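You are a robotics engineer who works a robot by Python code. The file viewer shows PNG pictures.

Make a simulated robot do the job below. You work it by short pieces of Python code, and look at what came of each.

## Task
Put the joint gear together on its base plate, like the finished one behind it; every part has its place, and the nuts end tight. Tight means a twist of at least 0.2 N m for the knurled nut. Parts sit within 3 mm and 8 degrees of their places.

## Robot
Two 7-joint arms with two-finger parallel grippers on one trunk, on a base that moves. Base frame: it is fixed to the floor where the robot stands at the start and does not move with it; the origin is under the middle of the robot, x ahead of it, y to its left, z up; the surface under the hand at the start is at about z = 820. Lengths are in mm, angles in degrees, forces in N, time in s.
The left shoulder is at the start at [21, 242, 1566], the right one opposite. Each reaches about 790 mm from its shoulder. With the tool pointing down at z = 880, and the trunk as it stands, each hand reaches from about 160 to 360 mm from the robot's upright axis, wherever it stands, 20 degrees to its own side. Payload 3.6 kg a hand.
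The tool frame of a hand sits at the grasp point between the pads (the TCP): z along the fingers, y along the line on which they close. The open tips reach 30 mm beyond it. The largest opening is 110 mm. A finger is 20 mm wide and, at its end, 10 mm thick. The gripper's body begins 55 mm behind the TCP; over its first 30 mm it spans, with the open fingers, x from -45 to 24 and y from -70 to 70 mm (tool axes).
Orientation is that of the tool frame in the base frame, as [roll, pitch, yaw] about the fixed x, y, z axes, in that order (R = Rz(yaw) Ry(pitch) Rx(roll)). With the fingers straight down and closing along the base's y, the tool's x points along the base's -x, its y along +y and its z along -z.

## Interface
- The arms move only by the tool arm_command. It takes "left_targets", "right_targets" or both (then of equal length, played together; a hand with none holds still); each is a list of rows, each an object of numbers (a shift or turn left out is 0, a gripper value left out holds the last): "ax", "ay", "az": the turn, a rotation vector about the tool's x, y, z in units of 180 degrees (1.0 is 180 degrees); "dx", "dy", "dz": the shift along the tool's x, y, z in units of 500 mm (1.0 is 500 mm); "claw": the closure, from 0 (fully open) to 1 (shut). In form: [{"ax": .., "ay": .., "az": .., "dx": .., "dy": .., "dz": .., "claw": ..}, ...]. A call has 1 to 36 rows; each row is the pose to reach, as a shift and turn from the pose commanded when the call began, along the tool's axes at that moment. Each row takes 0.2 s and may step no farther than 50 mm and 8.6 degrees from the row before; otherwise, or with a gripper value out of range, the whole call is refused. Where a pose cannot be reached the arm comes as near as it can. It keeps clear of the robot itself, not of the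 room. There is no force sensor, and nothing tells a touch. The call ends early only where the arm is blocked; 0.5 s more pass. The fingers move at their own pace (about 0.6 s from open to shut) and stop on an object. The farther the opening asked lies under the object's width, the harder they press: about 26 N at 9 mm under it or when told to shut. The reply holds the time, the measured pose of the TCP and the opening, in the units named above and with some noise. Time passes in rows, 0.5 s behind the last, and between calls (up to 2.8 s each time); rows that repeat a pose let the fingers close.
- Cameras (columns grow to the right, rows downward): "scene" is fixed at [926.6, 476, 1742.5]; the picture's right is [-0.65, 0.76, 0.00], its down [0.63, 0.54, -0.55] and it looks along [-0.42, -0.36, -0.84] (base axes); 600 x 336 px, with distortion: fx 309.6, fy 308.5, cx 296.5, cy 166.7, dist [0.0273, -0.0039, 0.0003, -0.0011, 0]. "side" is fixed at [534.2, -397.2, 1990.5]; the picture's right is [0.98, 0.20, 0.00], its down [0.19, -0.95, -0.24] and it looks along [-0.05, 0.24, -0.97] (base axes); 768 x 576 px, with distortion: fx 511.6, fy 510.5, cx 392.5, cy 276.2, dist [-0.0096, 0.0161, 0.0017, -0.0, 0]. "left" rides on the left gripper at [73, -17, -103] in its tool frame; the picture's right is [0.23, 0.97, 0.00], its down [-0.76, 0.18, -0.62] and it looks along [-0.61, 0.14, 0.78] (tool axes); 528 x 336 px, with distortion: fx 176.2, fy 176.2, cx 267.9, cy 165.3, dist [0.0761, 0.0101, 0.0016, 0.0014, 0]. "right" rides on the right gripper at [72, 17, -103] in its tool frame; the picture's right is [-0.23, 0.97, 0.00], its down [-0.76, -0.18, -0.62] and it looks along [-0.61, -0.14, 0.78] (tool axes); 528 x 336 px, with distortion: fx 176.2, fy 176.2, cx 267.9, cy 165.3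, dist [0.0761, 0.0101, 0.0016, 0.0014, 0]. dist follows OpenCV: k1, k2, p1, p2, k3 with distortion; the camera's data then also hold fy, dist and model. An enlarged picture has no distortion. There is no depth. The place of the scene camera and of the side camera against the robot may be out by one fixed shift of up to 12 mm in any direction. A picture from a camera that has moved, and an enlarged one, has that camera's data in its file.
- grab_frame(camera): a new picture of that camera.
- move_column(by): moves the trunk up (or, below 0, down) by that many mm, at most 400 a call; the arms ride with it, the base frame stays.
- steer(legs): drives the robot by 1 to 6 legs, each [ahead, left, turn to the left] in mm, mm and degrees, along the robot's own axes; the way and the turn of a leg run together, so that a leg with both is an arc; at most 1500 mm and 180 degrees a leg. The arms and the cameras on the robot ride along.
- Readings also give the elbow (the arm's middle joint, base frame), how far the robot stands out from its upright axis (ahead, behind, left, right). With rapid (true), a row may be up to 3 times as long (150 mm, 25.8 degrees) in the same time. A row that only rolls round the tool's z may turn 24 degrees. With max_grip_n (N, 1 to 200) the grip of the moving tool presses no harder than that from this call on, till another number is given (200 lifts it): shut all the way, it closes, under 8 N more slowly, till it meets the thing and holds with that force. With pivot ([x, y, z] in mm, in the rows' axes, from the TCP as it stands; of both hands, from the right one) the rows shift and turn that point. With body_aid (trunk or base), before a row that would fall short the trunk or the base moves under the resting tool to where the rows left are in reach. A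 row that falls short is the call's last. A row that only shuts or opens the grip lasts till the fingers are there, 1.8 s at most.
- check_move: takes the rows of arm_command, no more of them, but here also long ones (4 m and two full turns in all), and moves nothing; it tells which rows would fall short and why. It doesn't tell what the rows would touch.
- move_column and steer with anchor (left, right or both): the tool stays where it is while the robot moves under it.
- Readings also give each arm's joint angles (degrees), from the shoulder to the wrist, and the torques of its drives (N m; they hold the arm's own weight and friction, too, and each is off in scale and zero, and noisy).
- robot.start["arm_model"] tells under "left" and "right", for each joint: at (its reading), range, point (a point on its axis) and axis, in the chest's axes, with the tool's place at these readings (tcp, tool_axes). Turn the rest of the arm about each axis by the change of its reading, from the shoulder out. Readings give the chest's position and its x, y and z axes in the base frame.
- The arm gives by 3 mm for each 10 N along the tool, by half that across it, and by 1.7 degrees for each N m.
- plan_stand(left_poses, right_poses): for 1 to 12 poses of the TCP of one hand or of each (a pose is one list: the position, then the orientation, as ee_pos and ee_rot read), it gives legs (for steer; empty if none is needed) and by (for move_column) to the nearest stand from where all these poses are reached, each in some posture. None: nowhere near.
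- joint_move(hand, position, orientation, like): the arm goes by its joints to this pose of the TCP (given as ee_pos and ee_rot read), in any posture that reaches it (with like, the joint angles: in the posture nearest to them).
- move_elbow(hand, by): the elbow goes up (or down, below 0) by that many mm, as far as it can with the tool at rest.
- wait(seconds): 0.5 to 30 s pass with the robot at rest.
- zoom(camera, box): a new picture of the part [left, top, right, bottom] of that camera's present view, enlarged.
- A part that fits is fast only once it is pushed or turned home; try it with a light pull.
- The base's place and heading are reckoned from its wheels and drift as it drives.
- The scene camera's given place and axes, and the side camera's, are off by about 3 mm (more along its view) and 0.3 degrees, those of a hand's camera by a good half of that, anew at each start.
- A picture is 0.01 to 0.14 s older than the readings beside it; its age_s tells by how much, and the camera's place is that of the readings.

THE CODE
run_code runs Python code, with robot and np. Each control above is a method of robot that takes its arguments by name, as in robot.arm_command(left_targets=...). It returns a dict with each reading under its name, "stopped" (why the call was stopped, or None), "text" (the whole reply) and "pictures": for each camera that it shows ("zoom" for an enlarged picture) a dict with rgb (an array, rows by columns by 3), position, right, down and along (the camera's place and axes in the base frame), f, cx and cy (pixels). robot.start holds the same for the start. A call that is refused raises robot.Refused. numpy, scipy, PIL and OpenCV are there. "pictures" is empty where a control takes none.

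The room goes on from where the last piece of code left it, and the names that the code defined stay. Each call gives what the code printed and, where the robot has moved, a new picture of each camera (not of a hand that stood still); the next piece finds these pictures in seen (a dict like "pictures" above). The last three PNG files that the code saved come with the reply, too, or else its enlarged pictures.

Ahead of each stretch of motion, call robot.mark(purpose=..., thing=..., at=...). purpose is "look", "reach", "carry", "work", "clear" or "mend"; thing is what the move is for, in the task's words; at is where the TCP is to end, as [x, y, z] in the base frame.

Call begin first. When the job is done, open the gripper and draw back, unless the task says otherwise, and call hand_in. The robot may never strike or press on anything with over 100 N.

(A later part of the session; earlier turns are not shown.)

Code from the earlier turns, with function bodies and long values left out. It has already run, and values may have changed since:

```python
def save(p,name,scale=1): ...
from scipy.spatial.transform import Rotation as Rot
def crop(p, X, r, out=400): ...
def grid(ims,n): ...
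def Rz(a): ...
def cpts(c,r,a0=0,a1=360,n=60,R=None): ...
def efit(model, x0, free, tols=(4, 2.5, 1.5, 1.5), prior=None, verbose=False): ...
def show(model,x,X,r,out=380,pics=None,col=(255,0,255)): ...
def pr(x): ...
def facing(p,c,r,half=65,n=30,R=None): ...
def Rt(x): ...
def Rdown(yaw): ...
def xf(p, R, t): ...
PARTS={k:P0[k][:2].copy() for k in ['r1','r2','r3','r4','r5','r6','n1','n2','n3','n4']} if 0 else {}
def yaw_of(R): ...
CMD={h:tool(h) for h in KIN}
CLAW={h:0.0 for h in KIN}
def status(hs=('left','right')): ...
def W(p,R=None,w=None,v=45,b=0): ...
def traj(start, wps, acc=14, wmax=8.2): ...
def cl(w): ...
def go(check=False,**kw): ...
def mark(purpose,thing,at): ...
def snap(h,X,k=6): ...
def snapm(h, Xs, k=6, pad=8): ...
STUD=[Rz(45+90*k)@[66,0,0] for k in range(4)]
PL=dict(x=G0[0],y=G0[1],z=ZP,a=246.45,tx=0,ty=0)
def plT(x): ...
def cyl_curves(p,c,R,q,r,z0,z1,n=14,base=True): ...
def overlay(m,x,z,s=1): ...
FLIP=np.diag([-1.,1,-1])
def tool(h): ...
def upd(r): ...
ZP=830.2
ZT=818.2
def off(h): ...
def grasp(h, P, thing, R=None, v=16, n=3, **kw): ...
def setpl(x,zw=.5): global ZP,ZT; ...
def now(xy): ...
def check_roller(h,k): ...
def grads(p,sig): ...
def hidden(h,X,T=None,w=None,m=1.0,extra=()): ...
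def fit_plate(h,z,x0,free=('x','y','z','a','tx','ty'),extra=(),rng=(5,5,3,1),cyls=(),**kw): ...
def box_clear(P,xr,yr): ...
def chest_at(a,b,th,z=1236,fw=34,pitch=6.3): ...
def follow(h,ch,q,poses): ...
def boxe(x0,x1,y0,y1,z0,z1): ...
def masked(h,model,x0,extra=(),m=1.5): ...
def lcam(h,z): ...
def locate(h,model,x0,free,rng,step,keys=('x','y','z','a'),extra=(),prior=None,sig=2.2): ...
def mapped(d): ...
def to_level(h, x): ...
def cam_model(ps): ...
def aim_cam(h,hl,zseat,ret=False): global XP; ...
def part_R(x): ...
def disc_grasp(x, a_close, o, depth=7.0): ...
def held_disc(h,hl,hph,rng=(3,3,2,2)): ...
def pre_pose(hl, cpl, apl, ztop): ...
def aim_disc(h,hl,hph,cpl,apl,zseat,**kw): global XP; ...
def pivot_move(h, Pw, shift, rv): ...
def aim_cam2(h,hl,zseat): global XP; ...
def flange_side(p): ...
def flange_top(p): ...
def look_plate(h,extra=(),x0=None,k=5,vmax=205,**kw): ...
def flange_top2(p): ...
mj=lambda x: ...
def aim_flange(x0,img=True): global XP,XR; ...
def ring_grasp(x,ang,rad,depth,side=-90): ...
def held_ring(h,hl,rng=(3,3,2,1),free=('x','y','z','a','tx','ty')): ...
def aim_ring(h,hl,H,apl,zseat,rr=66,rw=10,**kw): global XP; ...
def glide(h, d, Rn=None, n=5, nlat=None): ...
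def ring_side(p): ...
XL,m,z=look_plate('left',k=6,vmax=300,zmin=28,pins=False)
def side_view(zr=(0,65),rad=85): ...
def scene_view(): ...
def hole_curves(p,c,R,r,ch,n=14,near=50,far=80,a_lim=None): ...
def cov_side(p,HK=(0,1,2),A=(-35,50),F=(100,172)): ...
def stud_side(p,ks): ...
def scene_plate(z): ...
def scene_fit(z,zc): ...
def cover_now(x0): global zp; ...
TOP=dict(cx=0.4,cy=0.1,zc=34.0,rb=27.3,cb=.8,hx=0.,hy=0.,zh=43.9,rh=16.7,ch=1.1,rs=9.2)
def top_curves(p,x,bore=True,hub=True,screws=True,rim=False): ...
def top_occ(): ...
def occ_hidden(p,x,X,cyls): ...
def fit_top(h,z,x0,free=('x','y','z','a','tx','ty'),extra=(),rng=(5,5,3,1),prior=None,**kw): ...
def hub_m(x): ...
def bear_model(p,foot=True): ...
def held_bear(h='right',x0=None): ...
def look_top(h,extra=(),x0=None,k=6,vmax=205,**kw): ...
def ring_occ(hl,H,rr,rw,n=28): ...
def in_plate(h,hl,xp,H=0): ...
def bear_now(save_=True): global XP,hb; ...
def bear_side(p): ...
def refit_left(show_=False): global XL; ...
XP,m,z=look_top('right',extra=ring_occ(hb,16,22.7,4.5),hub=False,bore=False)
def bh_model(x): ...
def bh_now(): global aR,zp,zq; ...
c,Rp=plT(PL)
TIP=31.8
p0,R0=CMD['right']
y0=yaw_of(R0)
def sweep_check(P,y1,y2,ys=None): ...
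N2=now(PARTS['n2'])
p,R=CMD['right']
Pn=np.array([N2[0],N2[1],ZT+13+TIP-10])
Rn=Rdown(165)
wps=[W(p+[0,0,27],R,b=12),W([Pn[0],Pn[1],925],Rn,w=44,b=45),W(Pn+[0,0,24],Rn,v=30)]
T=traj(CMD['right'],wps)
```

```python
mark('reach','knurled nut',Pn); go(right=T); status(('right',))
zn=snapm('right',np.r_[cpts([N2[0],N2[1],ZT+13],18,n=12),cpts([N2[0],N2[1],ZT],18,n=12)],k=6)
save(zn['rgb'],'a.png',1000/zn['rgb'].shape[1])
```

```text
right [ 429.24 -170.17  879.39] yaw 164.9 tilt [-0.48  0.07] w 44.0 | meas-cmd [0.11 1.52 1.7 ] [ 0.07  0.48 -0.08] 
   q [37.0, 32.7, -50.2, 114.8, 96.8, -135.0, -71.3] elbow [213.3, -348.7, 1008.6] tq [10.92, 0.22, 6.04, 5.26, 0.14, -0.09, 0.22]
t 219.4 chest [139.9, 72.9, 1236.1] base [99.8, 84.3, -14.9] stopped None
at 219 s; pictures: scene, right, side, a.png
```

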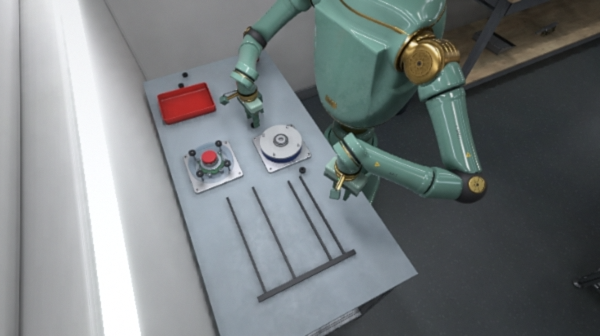

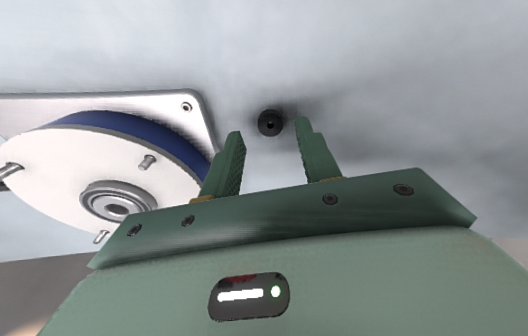

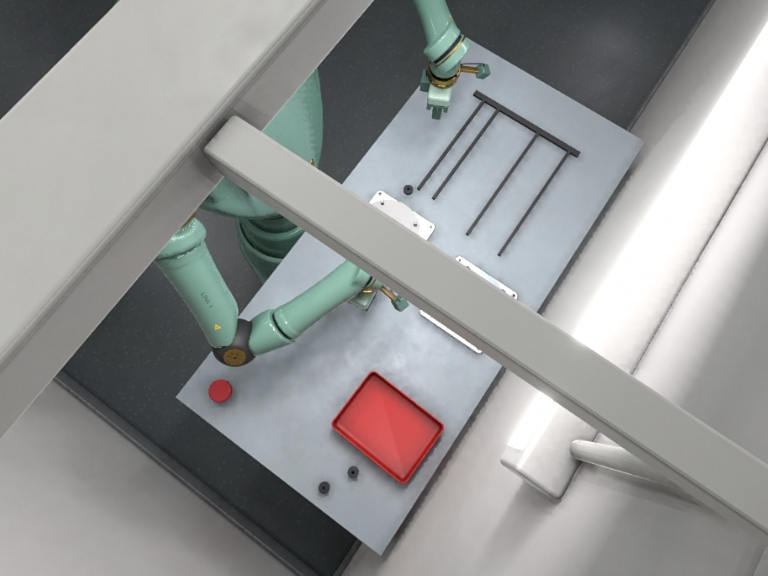

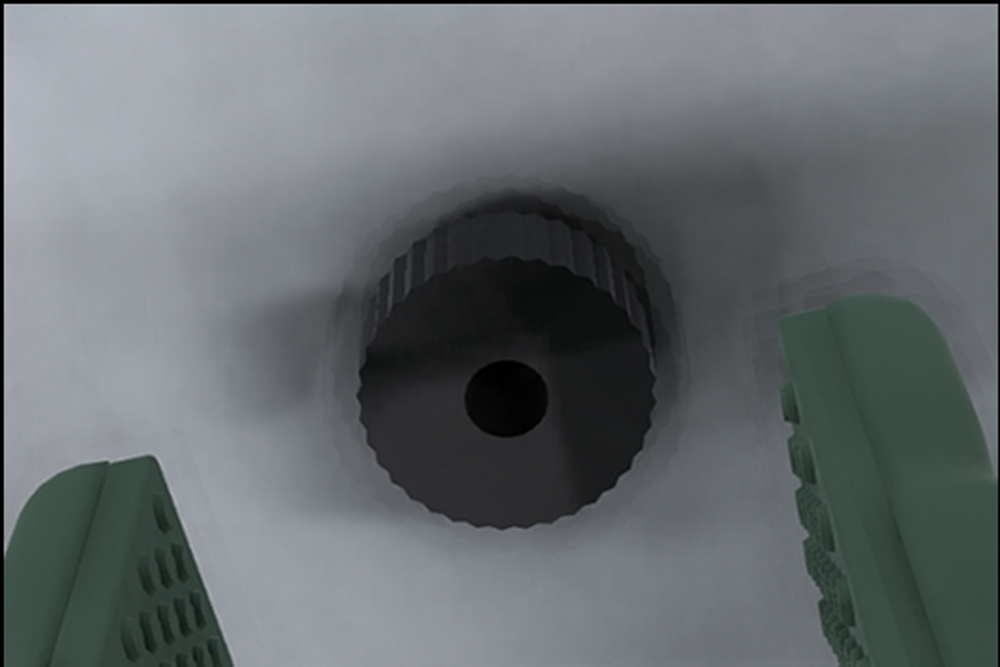

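```python
def bright(p,g=.55):
    q={k:v for k,v in p.items() if not k.startswith('_')}
    q['rgb']=(255*(np.asarray(p['rgb'])/255.)**g).astype(np.uint8); return q
print([k for k in zn.keys()])
def nut_model(p,foot=True):
    def m(x):
        c=np.array([x['x'],x['y'],x['z']]); R=Rt(x)
        out=[(p,cpts(c,x['R'],n=144,R=R)),(p,cpts(c,x['r'],n=60,R=R))]
        if foot: out.append((p,facing(p,c-R[:,2]*x['h'],x['R'],50,n=50,R=R)))
        return out
    return m
x0=dict(x=N2[0],y=N2[1],z=ZT+13,R=11.8,r=3.3,h=10,tx=0,ty=0)
x,m=locate('right',nut_model(zn,False),x0,('x','y','R','r'),(6,6),(.4,.4),keys=('x','y')); pr(x)
m=nut_model(zn); x=efit(m,x,['h'],(12,8,4,2)); pr(x)
im=show(m,x,np.array([x['x'],x['y'],x['z']-4]),20,out=560)[0]
zp=side_view(zr=(-12,5),rad=150)
c,Rp=plT(XL); q=Rp.T@(np.r_[now(PARTS['n1']),ZT+6]-c)
g=lambda im:(255*(im/255.)**.5).astype(np.uint8)
save(grid([g(im),g(crop(zp,q,20,560))],2),'a.png'); XN=x
```

```text
['position', 'right', 'down', 'along', 'f', 'cx', 'cy', 'rgb', '_f']
{'x': 427.82, 'y': -171.26, 'z': 831.89, 'R': 11.82, 'r': 3.36, 'h': 10.0, 'tx': 0.0, 'ty': 0.0, '_s': 2.37, '_e': 0.27, '_n': 1.0}
{'x': 427.82, 'y': -171.26, 'z': 831.89, 'R': 11.82, 'r': 3.36, 'h': 9.0, 'tx': 0.0, 'ty': 0.0, '_s': 2.37, '_e': 0.37, '_n': 0.99}
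at 219 s; pictures: a.png
```

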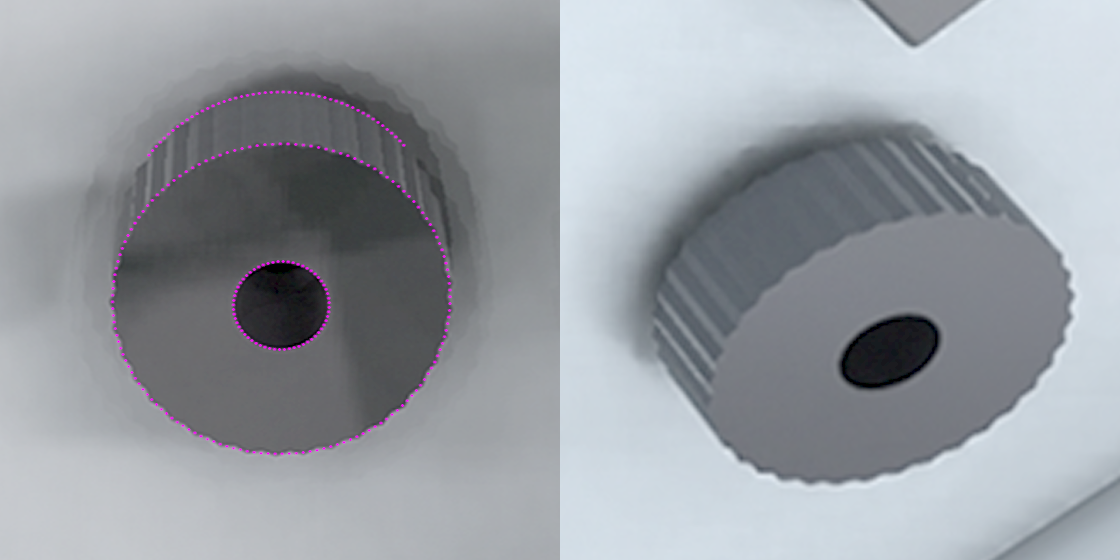

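```python
p,R=tool('right'); P=np.array([XN['x'],XN['y'],XN['z']+22.3]); print(P-p)
P[:2]=p[:2]+.8*(P[:2]-p[:2])
grasp('right',P,'knurled nut')
NUT=dict(R=11.82,r=3.36,h=9.0)
def held_nut(h='right',x0=None,free=('x','y','z','tx','ty'),rng=(3,1.5,3)):
    p,R=tool(h); x0=x0 or dict(NUT,x=0,y=0,z=-22.3,tx=0,ty=0)
    c=p+R@FLIP@[x0['x'],x0['y'],x0['z']]
    z=lcam(h,bright(snap(h,c,k=6)))
    x,m=locate(h,nut_model(z),x0,free,rng,(.3,.3,.5),keys=('x','y','z'),prior=dict(tx=.3,ty=1.5)); pr(x); return x,m,z
hn,m,z=held_nut(); save(overlay(m,hn,z,1.6),'a.png'); status(('right',))
```

```text
[ -1.42  -1.09 -25.2 ]
grip 22.6 at [ 427.48 -172.54  854.62]
{'R': 11.82, 'r': 3.36, 'h': 9.0, 'x': 0.21, 'y': -0.23, 'z': -22.22, 'tx': -0.06, 'ty': 0.2, '_s': 2.27, '_e': 0.28, '_n': 0.74}
right [ 427.48 -172.54  854.62] yaw 164.8 tilt [-0.2  -0.19] w 22.6 | meas-cmd [-0.51  0.02  2.13] [-0.19  0.2  -0.15] 
   q [33.3, 31.9, -49.2, 112.5, 89.7, -130.7, -77.1] elbow [198.9, -340.6, 997.1] tq [10.58, -0.17, 6.1, 5.26, 0.17, -0.08, 0.17]
t 221.4 chest [139.8, 72.9, 1236.1] base [99.8, 84.3, -14.9] stopped None
at 221 s; pictures: scene, right, side, a.png
```

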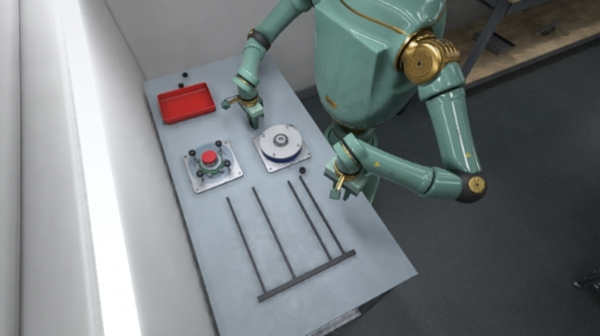

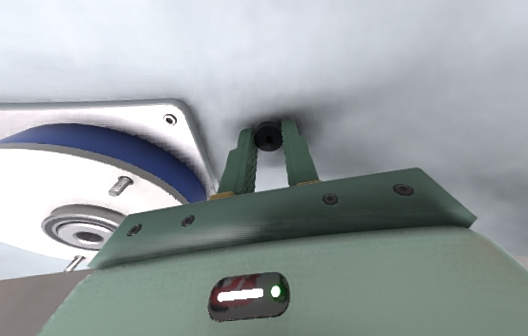

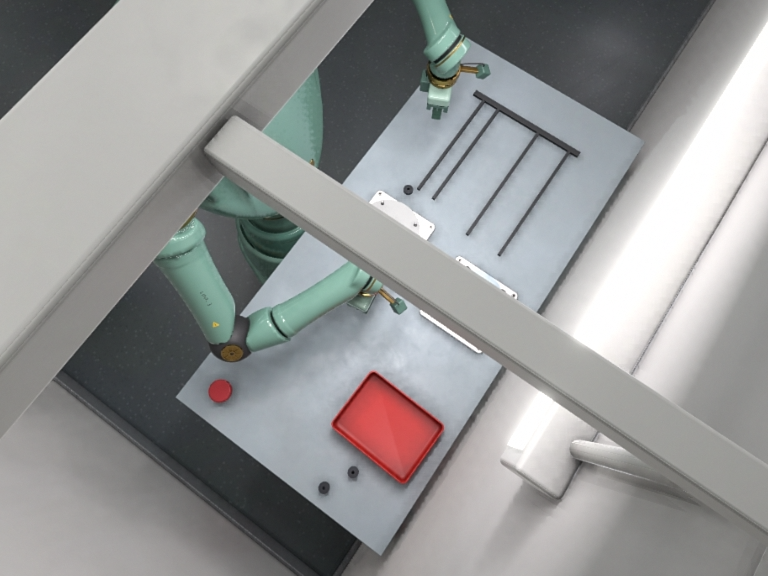

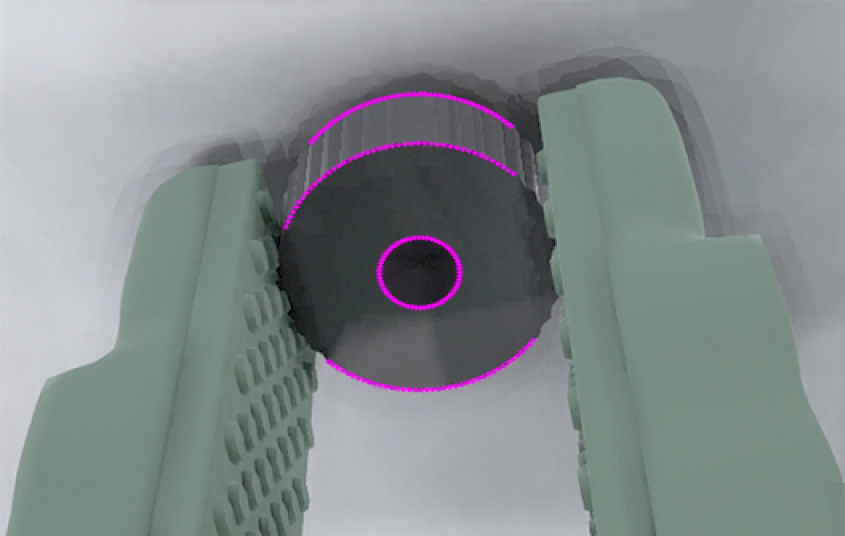

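```python
c,Rp=plT(PL); K=0
def nut_carry(K,yaw,gap=6,zc=926,early=0):
    c,Rp=plT(PL); Rn=Rdown(yaw); p,R=CMD['right']
    tgt=c+Rp@(STUD[K]+[0,0,46+gap+13])-Rn@FLIP@[hn['x'],hn['y'],hn['z']]-[0,0,1.5]
    Rm=Rot.from_rotvec(early*Rot.from_matrix(Rn@R.T).as_rotvec()).as_matrix()@R
    T=traj(CMD['right'],[W([p[0],p[1],zc],Rm,b=35),W([tgt[0],tgt[1],zc],Rn,b=8),W(tgt,Rn,v=20)])
    return T,tgt
T,tgt=nut_carry(0,235,early=.3)
for q in T: print((Rp.T@(q[0]+off('right')-c)).round(0),round(yaw_of(q[1])))
mark('carry','knurled nut',tgt-[0,0,6]); go(right=T)
def nut_occ(hn): return [(-hn['x'],hn['y'],-hn['z'],-hn['z']+13,12)]
def nut_now(K,fit_held=True):
    global hn,XP
    if fit_held: hn,mh,zh=held_nut(x0=hn,rng=(.6,.6,1))
    XP,m,z=look_top('right',extra=nut_occ(hn),hub=True,bore=False); pr(XP)
    b,l=in_plate('right',hn,XP,13); b=b-STUD[K]; print('nut bottom against stud',b,'lean',l)
    ims=[overlay(m,XP,z,900/max(z['rgb'].shape[:2]))]
    if fit_held: ims.append(overlay(mh,hn,zh,.9))
    save(grid(ims,2),'a.png'); status(('right',)); return b
b=nut_now(0)
```

```text
[145.  51.  28.] 166
[145.  51.  41.] 170
[145.  51.  63.] 176
[138.  51.  85.] -176
[128.  50.  94.] -167
[115.  50.  97.] -159
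[99. 49. 97.] -151
[83. 48. 97.] -143
[67. 47. 97.] -135
[54. 47. 97.] -129
[48. 47. 94.] -125
[47. 46. 88.] -125
{'R': 11.82, 'r': 3.36, 'h': 9.0, 'x': 0.19, 'y': -0.21, 'z': -22.22, 'tx': -0.13, 'ty': 0.22, '_s': 2.42, '_e': 0.4, '_n': 0.74}
{'x': 437.96, 'y': -21.29, 'z': 831.07, 'a': 246.21, 'tx': -0.03, 'ty': -0.15, '_s': 3.56, '_e': 0.22, '_n': 0.99}
nut bottom against stud [-0.21  0.64 52.38] lean [0.18 0.3 ]
right [462.69 -82.88 918.78] yaw -124.9 tilt [-0.08 -0.  ] w 22.6 | meas-cmd [-0.48 -1.85  2.17] [-0.    0.08  0.08] 
   q [51.8, 20.6, -62.5, 108.9, 105.8, -139.5, -124.5] elbow [292.4, -305.9, 1034.2] tq [12.07, -2.83, 7.07, 4.86, 0.11, 0.04, 0.17]
t 224.1 chest [139.9, 73.0, 1236.2] base [99.8, 84.3, -14.9] stopped None
at 224 s; pictures: scene, right, side, a.png
```

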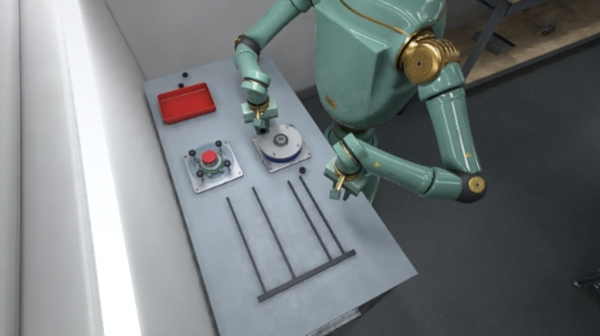

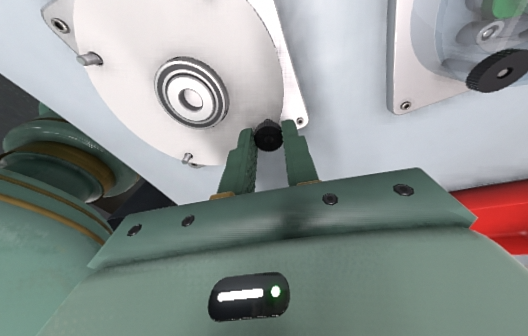

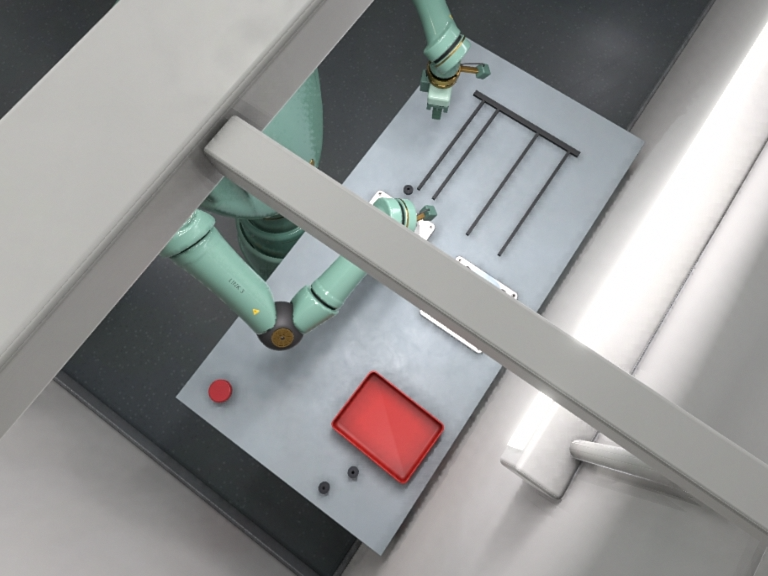

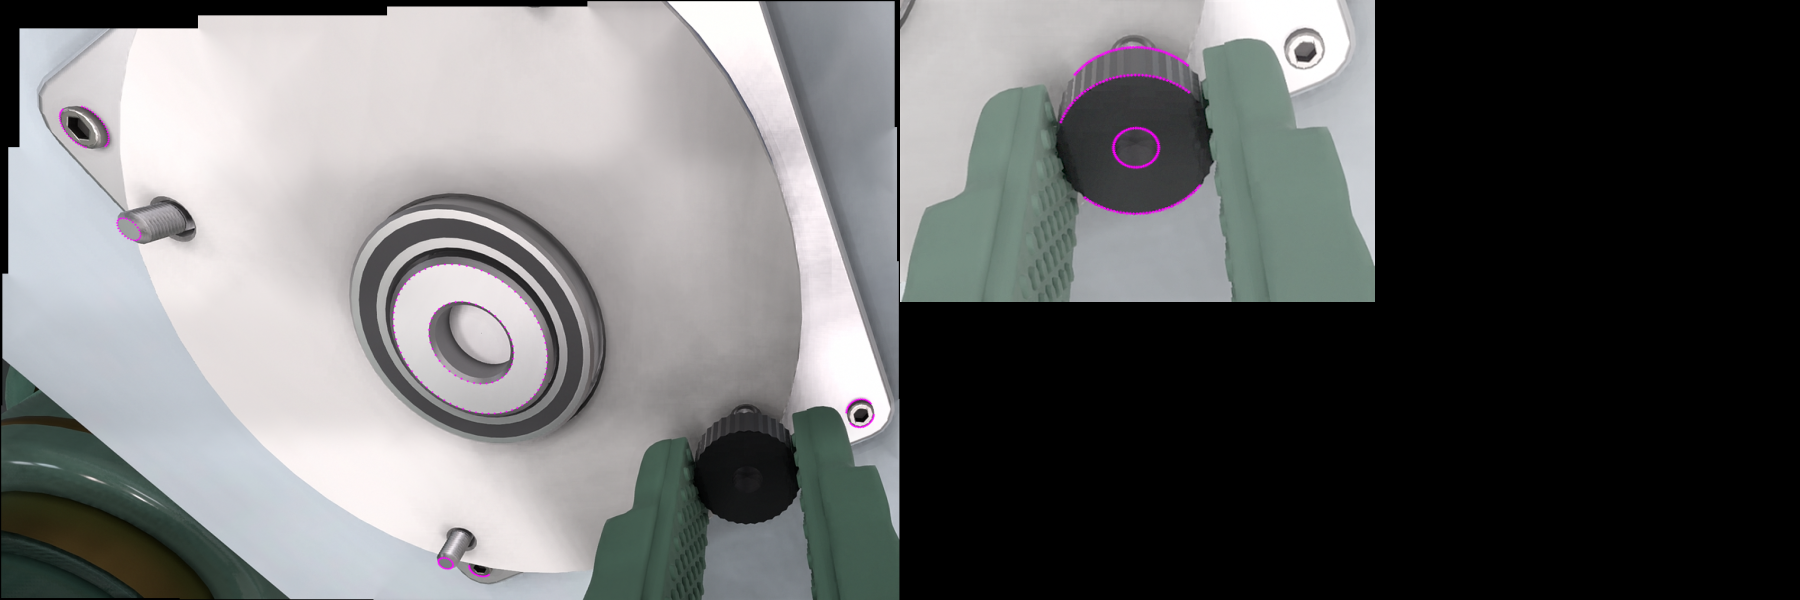

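```python
LSCR=[1,2]; LSTUD=[1,2,3]
def left_at(K,zc=48,r=22,out=560):
    global zp
    refit_left(); c,Rp=plT(XL); z=snap('left',c+Rp@(STUD[K]+[0,0,zc]),k=6); zp=xf(z,Rp.T,-Rp.T@c); return zp
def draw_nut(zp,K,b,r=22,out=640):
    q=STUD[K]; t=q+[b[0],b[1],b[2]+13]
    m=lambda x:[(zp,cpts(t,11.8,n=60)),(zp,facing(zp,t-[0,0,9],11.8,80)),(zp,cpts(t,3.36,n=20)),(zp,cpts(q+[0,0,46],2,n=12))]+[(zp,cv) for cv in cyl_curves(zp,np.zeros(3),np.eye(3),q,2.87,34,44,n=6,base=False)]
    return grid([g(crop(zp,q+[0,0,48],r,out)),g(show(m,None,q+[0,0,48],r,out=out)[0])],2)
zp=left_at(0); save(draw_nut(zp,0,b),'a.png')
```

```text
{'x': 437.84, 'y': -19.85, 'z': 831.37, 'a': 246.13, 'tx': -0.17, 'ty': 0.0, '_s': 3.59, '_e': 0.29, '_n': 0.97}
at 224 s; pictures: a.png
```

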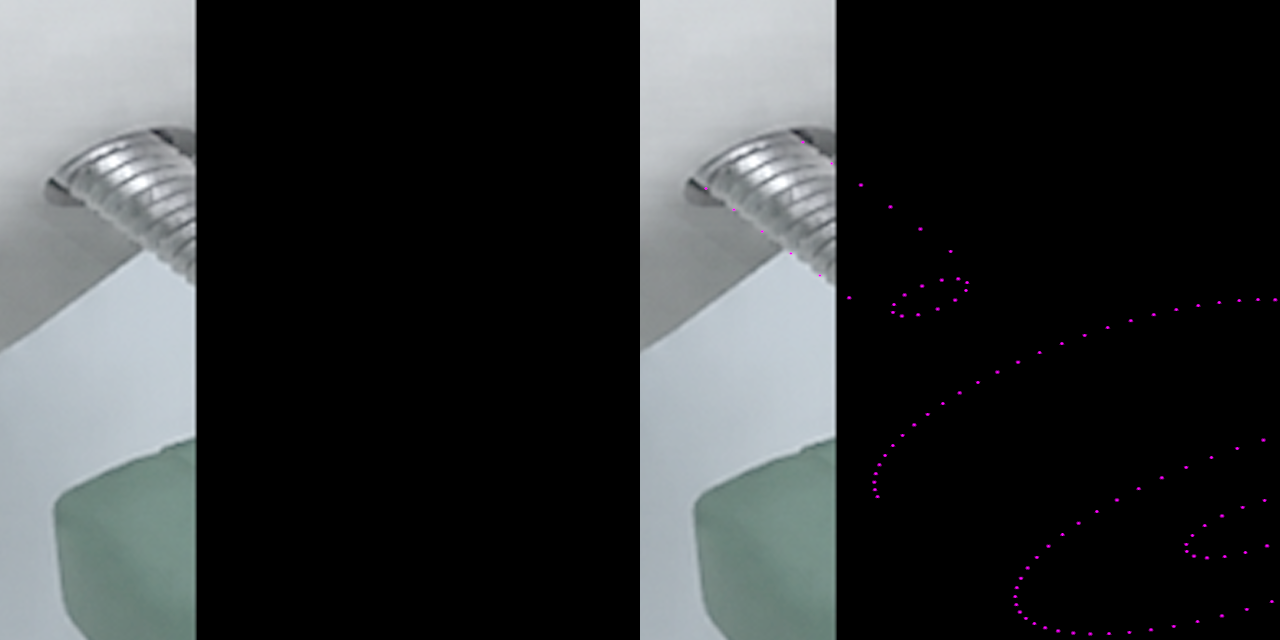

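```python
c,Rp=plT(XP)
mark('carry','knurled nut',tool('right')[0]+Rp@[.2,-.6,-7.5])
go(right=glide('right',Rp@np.array([.1,-.35,-8.8]),n=5,nlat=2))
b=nut_now(0)
```

```text
{'R': 11.82, 'r': 3.36, 'h': 9.0, 'x': 0.2, 'y': -0.22, 'z': -22.22, 'tx': -0.25, 'ty': 0.22, '_s': 2.24, '_e': 0.4, '_n': 0.7}
{'x': 438.11, 'y': -20.4, 'z': 831.28, 'a': 246.16, 'tx': -0.0, 'ty': -0.06, '_s': 3.52, '_e': 0.21, '_n': 0.92}
nut bottom against stud [-1.37 -0.34 44.75] lean [0.2  0.34]
right [462.5  -80.58 911.28] yaw -125.1 tilt [-0.08 -0.  ] w 22.6 | meas-cmd [-0.33  0.4   3.48] [-0.    0.08 -0.12] 
   q [50.4, 20.1, -62.3, 108.2, 103.7, -138.8, -125.7] elbow [288.8, -301.7, 1029.0] tq [10.76, -3.69, 6.38, 3.81, 0.0, 0.15, 0.13]
t 225.3 chest [139.4, 72.9, 1236.3] base [99.8, 84.2, -14.9] stopped None
at 225 s; pictures: scene, right, side, a.png
```

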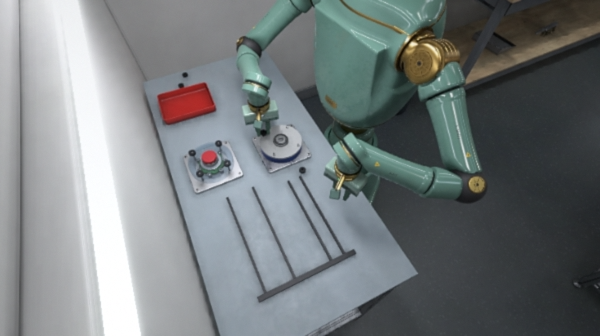

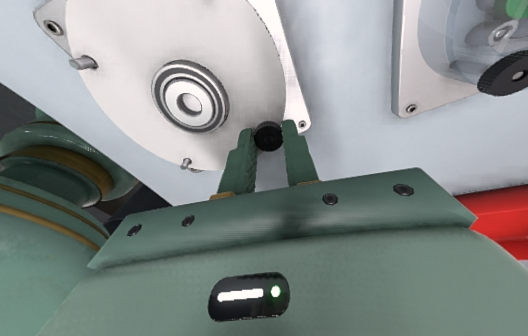

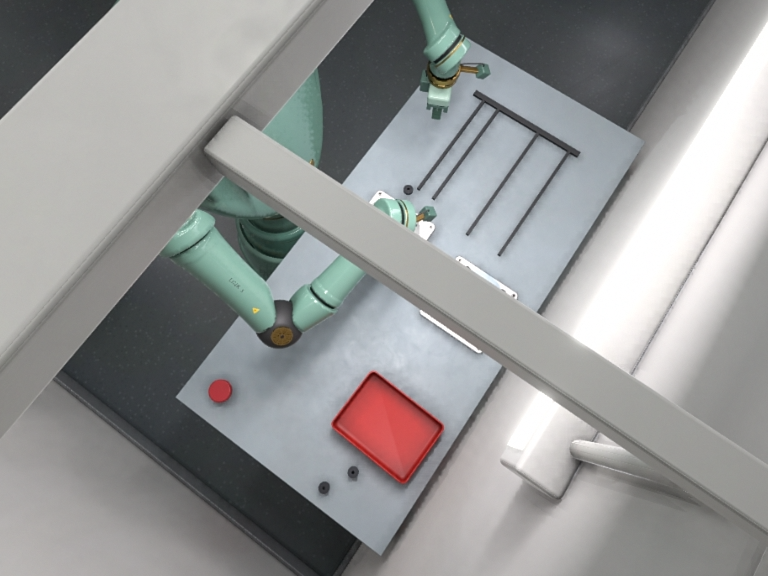

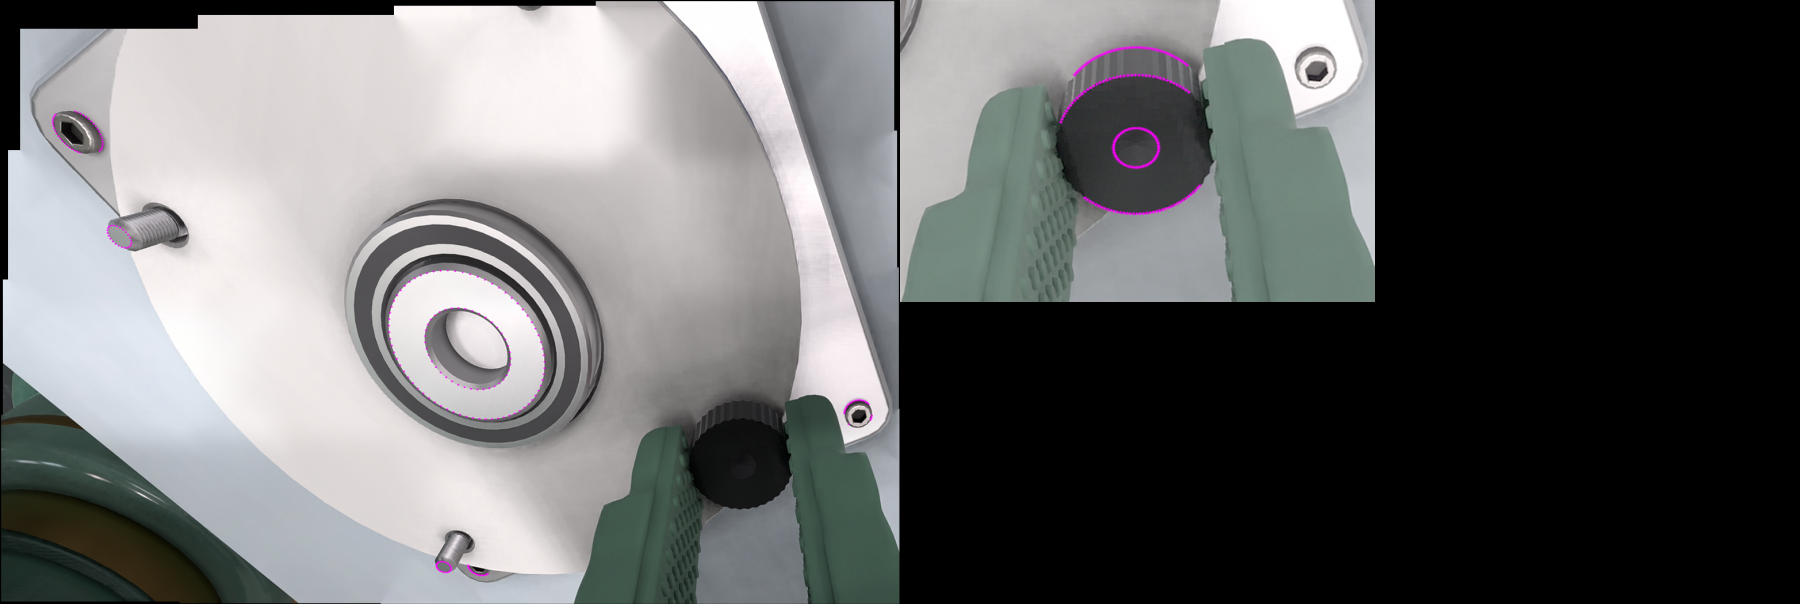

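```python
c,Rp=plT(XP)
mark('carry','knurled nut',tool('right')[0]+Rp@[1.35,.3,-.5])
go(right=glide('right',Rp@np.array([1.05,.25,0]),n=2))
b=nut_now(0)
```

```text
{'R': 11.82, 'r': 3.36, 'h': 9.0, 'x': 0.21, 'y': -0.2, 'z': -22.22, 'tx': -0.29, 'ty': 0.2, '_s': 2.24, '_e': 0.39, '_n': 0.72}
{'x': 438.08, 'y': -20.17, 'z': 831.36, 'a': 246.16, 'tx': 0.01, 'ty': -0.08, '_s': 3.52, '_e': 0.22, '_n': 0.93}
nut bottom against stud [-0.92  0.02 44.29] lean [0.17 0.4 ]
right [462.6  -80.91 910.9 ] yaw -125.1 tilt [-0.09 -0.  ] w 22.6 | meas-cmd [-0.04  1.14  3.09] [-0.    0.09 -0.11] 
   q [50.4, 20.1, -62.2, 108.2, 103.6, -138.8, -125.9] elbow [289.2, -298.9, 1027.3] tq [11.45, -2.85, 6.21, 4.03, 0.12, 0.1, 0.17]
t 225.8 chest [139.3, 72.9, 1236.3] base [99.8, 84.2, -14.9] stopped None
at 226 s; pictures: scene, side, a.png
```

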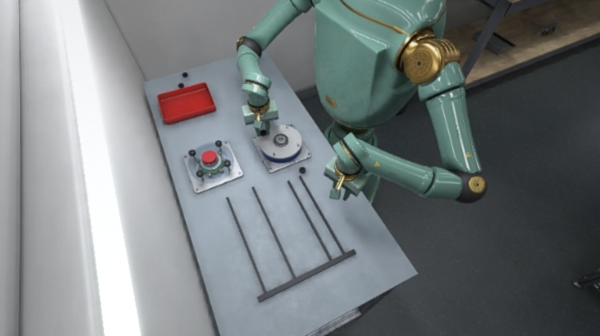

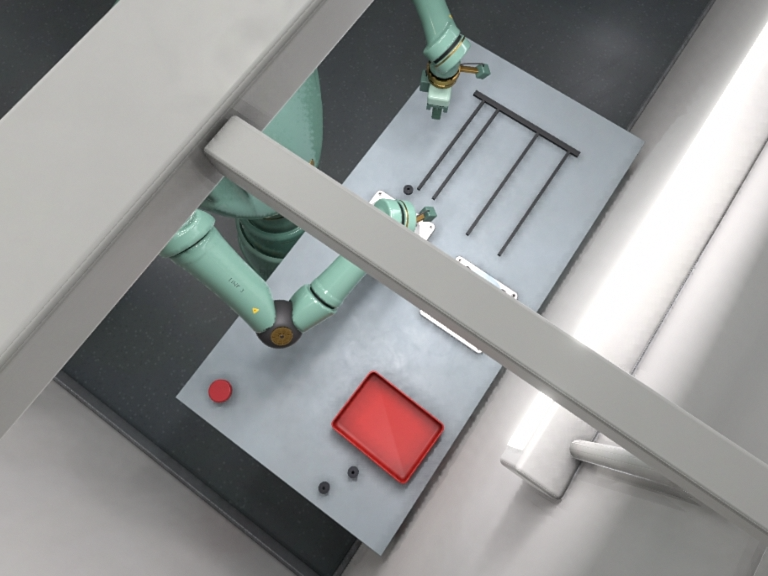

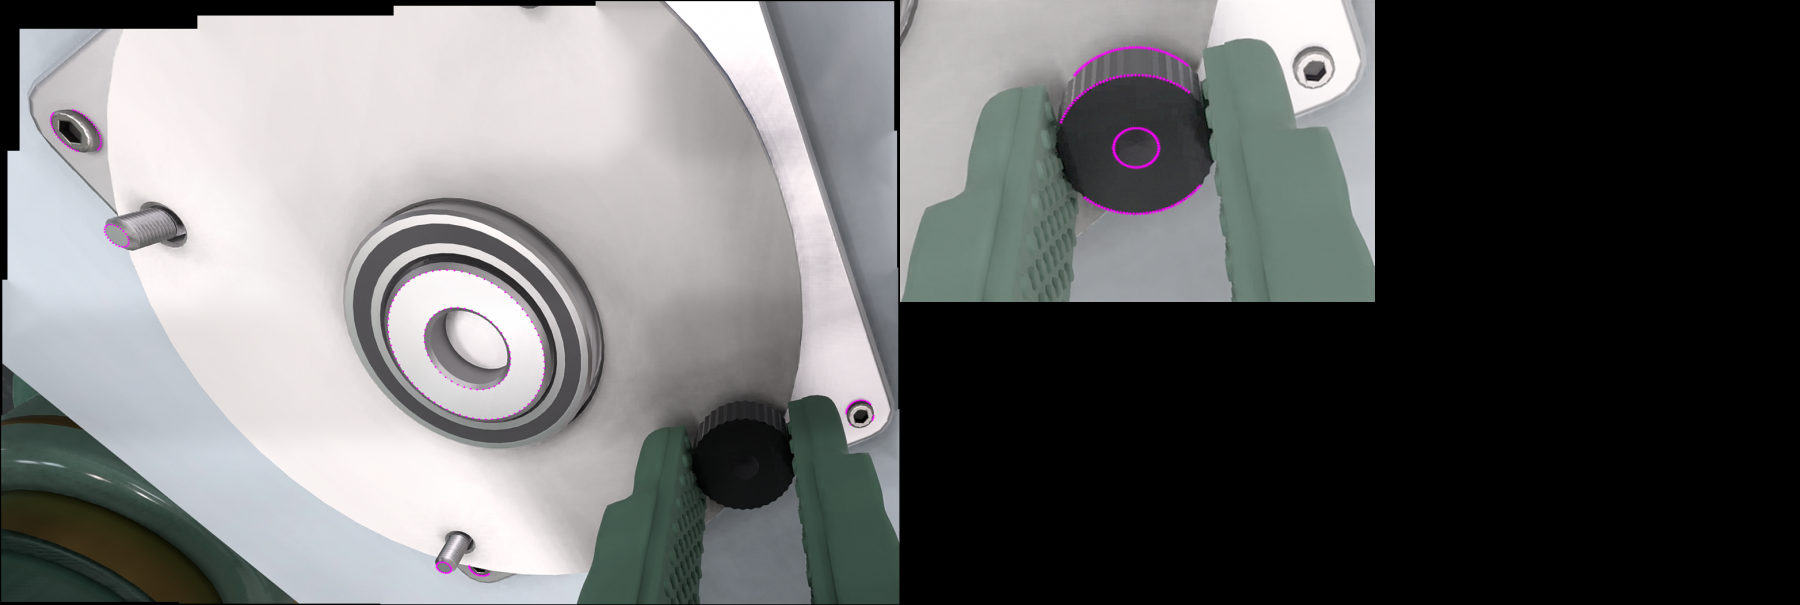

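```python
c,Rp=plT(XP)
mark('carry','knurled nut',tool('right')[0]+Rp@[.9,0,-1.5])
go(right=glide('right',Rp@np.array([.7,0,-2.6]),n=3,nlat=2))
b=nut_now(0)
```

```text
{'R': 11.82, 'r': 3.36, 'h': 9.0, 'x': 0.18, 'y': -0.23, 'z': -22.18, 'tx': -0.27, 'ty': 0.29, '_s': 2.17, '_e': 0.38, '_n': 0.74}
{'x': 439.38, 'y': -21.35, 'z': 830.88, 'a': 246.09, 'tx': -0.08, 'ty': -0.04, '_s': 3.44, '_e': 0.2, '_n': 0.93}
nut bottom against stud [-0.47 -0.59 41.29] lean [0.27 0.29]
right [463.09 -82.21 907.45] yaw -125.2 tilt [-0.06 -0.1 ] w 22.6 | meas-cmd [0.74 0.48 2.24] [-0.1   0.06 -0.17] 
   q [49.7, 20.2, -62.1, 108.3, 102.7, -138.5, -126.3] elbow [290.4, -299.1, 1026.3] tq [11.12, -4.09, 5.97, 4.54, 0.45, 0.29, 0.16]
t 226.7 chest [139.8, 72.8, 1236.2] base [99.8, 84.3, -14.9] stopped None
at 227 s; pictures: scene, right, side, a.png
```

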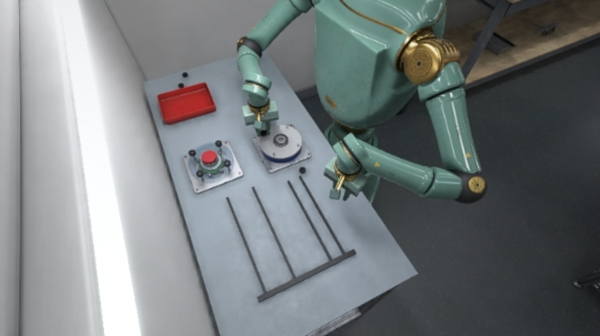

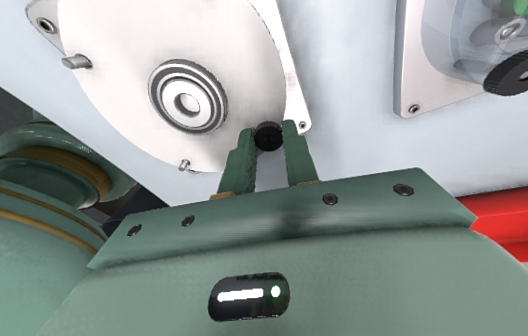

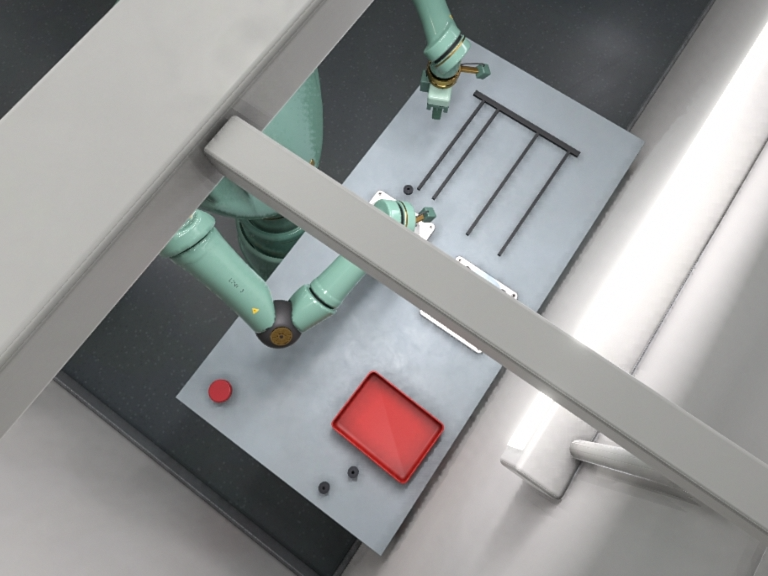

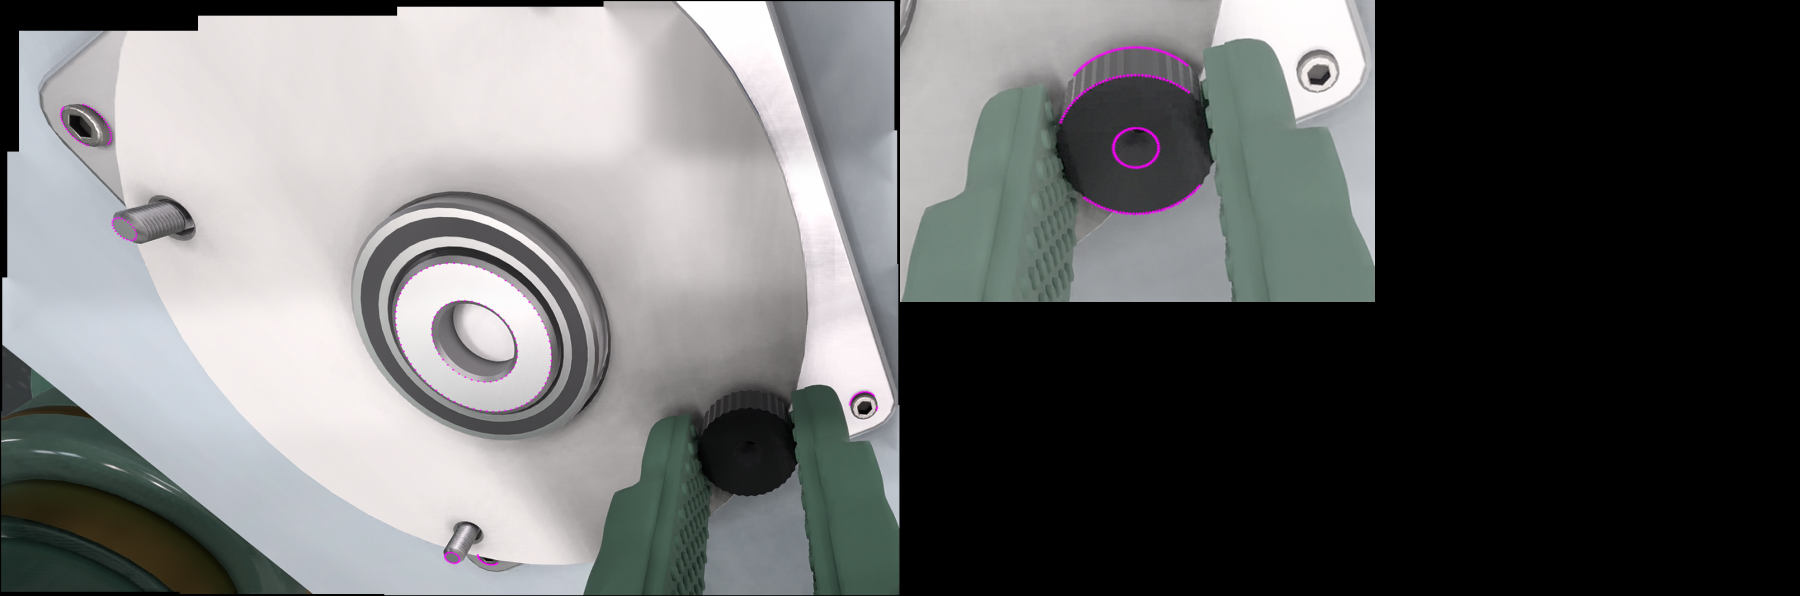

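```python
c,Rp=plT(XP)
mark('carry','knurled nut',tool('right')[0]+Rp@[.3,.4,-5])
go(right=glide('right',Rp@np.array([.15,.25,-5.5]),n=4,nlat=2))
b=nut_now(0)
```

```text
{'R': 11.82, 'r': 3.36, 'h': 9.0, 'x': 0.2, 'y': -0.18, 'z': -22.1, 'tx': -0.23, 'ty': 0.57, '_s': 2.16, '_e': 0.35, '_n': 0.73}
{'x': 439.68, 'y': -20.9, 'z': 830.55, 'a': 246.23, 'tx': -0.09, 'ty': -0.1, '_s': 3.49, '_e': 0.24, '_n': 0.98}
nut bottom against stud [-0.1  -0.02 37.83] lean [0.49 0.11]
right [463.74 -82.22 903.61] yaw -125.0 tilt [ 0.06 -0.19] w 22.6 | meas-cmd [1.21 0.72 3.9 ] [-0.19 -0.06 -0.03] 
   q [49.2, 20.0, -61.9, 107.8, 101.6, -138.1, -127.2] elbow [287.3, -298.6, 1026.5] tq [8.31, -3.9, 4.74, 2.91, 0.3, 0.55, 0.15]
t 227.8 chest [139.3, 75.1, 1237.6] base [99.8, 84.2, -14.9] stopped None
at 228 s; pictures: scene, right, side, a.png
```

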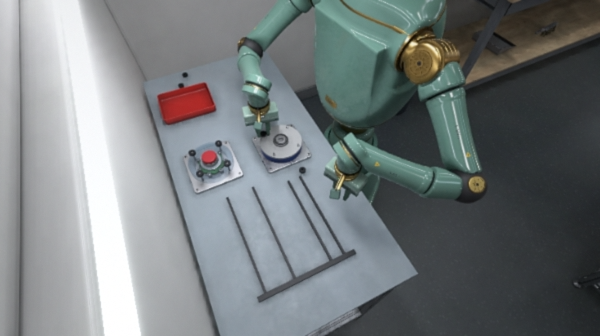

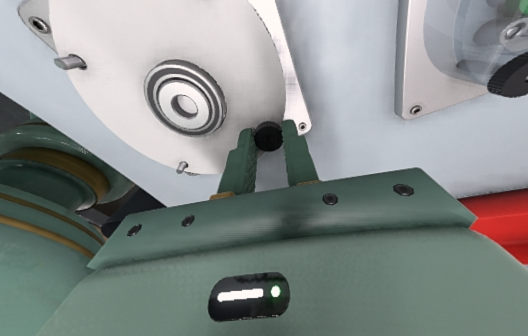

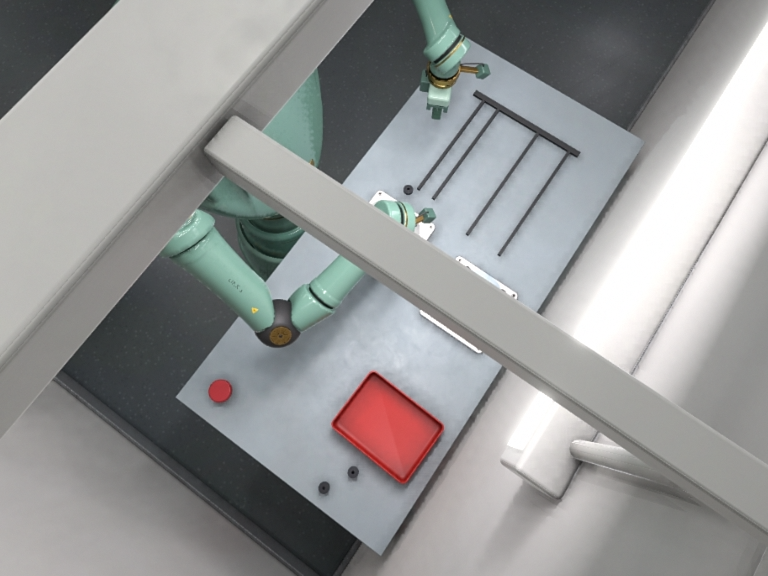

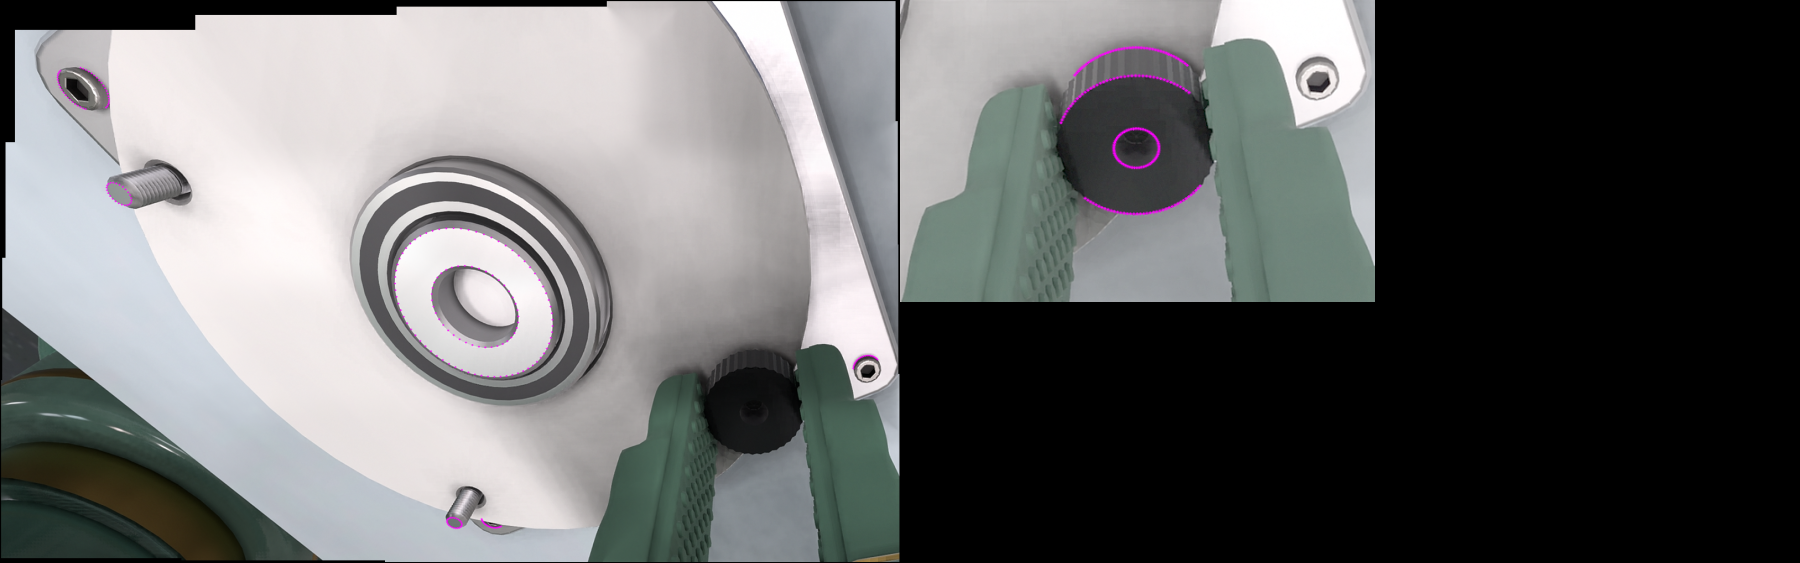

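```python
def roll_profile(deg,vmax=23.5):
    n=int(np.ceil(abs(deg)/vmax+.9))
    if n<=2: w=np.ones(n)
    else:
        w=np.ones(n); w[0]=w[-1]=.55
    w=w/w.sum()*deg; assert abs(w).max()<=23.9,w
    return np.cumsum(w)
def rolls(seq,h='right',**kw):
    # seq: (clockwise angle from the call's start, sink in mm, opening or None)
    rows=[]
    for a,dz,w in seq:
        r=dict(az=float(a/180),dz=float(dz/500))
        if w is not None: r['claw']=cl(w)
        rows.append(r)
    r=upd(robot.arm_command(**{h+'_targets':rows},**kw))
    p,R=CMD[h]; CMD[h]=(p+R[:,2]*seq[-1][1],R@Rz(seq[-1][0]))
    for q in seq:
        if q[2] is not None: CLAW[h]=cl(q[2])
    if r['stopped']: print('STOPPED',r['stopped'],r['text'][:700])
    return r
mark('work','knurled nut',tool('right')[0]+[0,0,-4])
r=rolls([(a,0,None) for a in roll_profile(285)])
print(r['text'][:300])
b=nut_now(0)
```

```text
clock: 231.0
left_ee_pos: [500.7, 279.7, 939.5]
left_ee_rot: [179.9, 0.1, 1.2]
left_gripper_width: 25.8
left_joint angles: [26.5, 58.6, -32.2, 131.4, 108.8, -129.2, -65.3]
left_joint torques: [9.21, 7.8, 4.4, 3.86, -0.07, 0.21, 0.14]
left_elbow: [364.6, 530.1, 1079.2]
right_ee_pos: [463.8, -83.3, 90
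{'R': 11.82, 'r': 3.36, 'h': 9.0, 'x': 0.43, 'y': -0.2, 'z': -22.37, 'tx': -0.26, 'ty': 0.26, '_s': 2.03, '_e': 0.36, '_n': 0.72}
{'x': 438.83, 'y': -23.09, 'z': 829.92, 'a': 246.13, 'tx': -0.07, 'ty': 0.0, '_s': 3.79, '_e': 0.28, '_n': 0.93}
nut bottom against stud [ 0.16  0.12 36.71] lean [-0.13  0.16]
right [462.54 -84.26 902.07] yaw -50.0 tilt [ 0.17 -0.15] w 22.6 | meas-cmd [ 0.01 -1.33  2.36] [-0.15 -0.17  0.02] 
   q [65.7, 25.3, -81.4, 108.0, 100.1, -114.5, 152.9] elbow [318.1, -332.5, 1088.7] tq [10.59, -1.69, 6.41, 3.66, 0.86, 0.01, 0.21]
t 231.0 chest [140.2, 73.4, 1235.6] base [99.8, 84.2, -14.9] stopped None
at 231 s; pictures: scene, right, side, a.png
```

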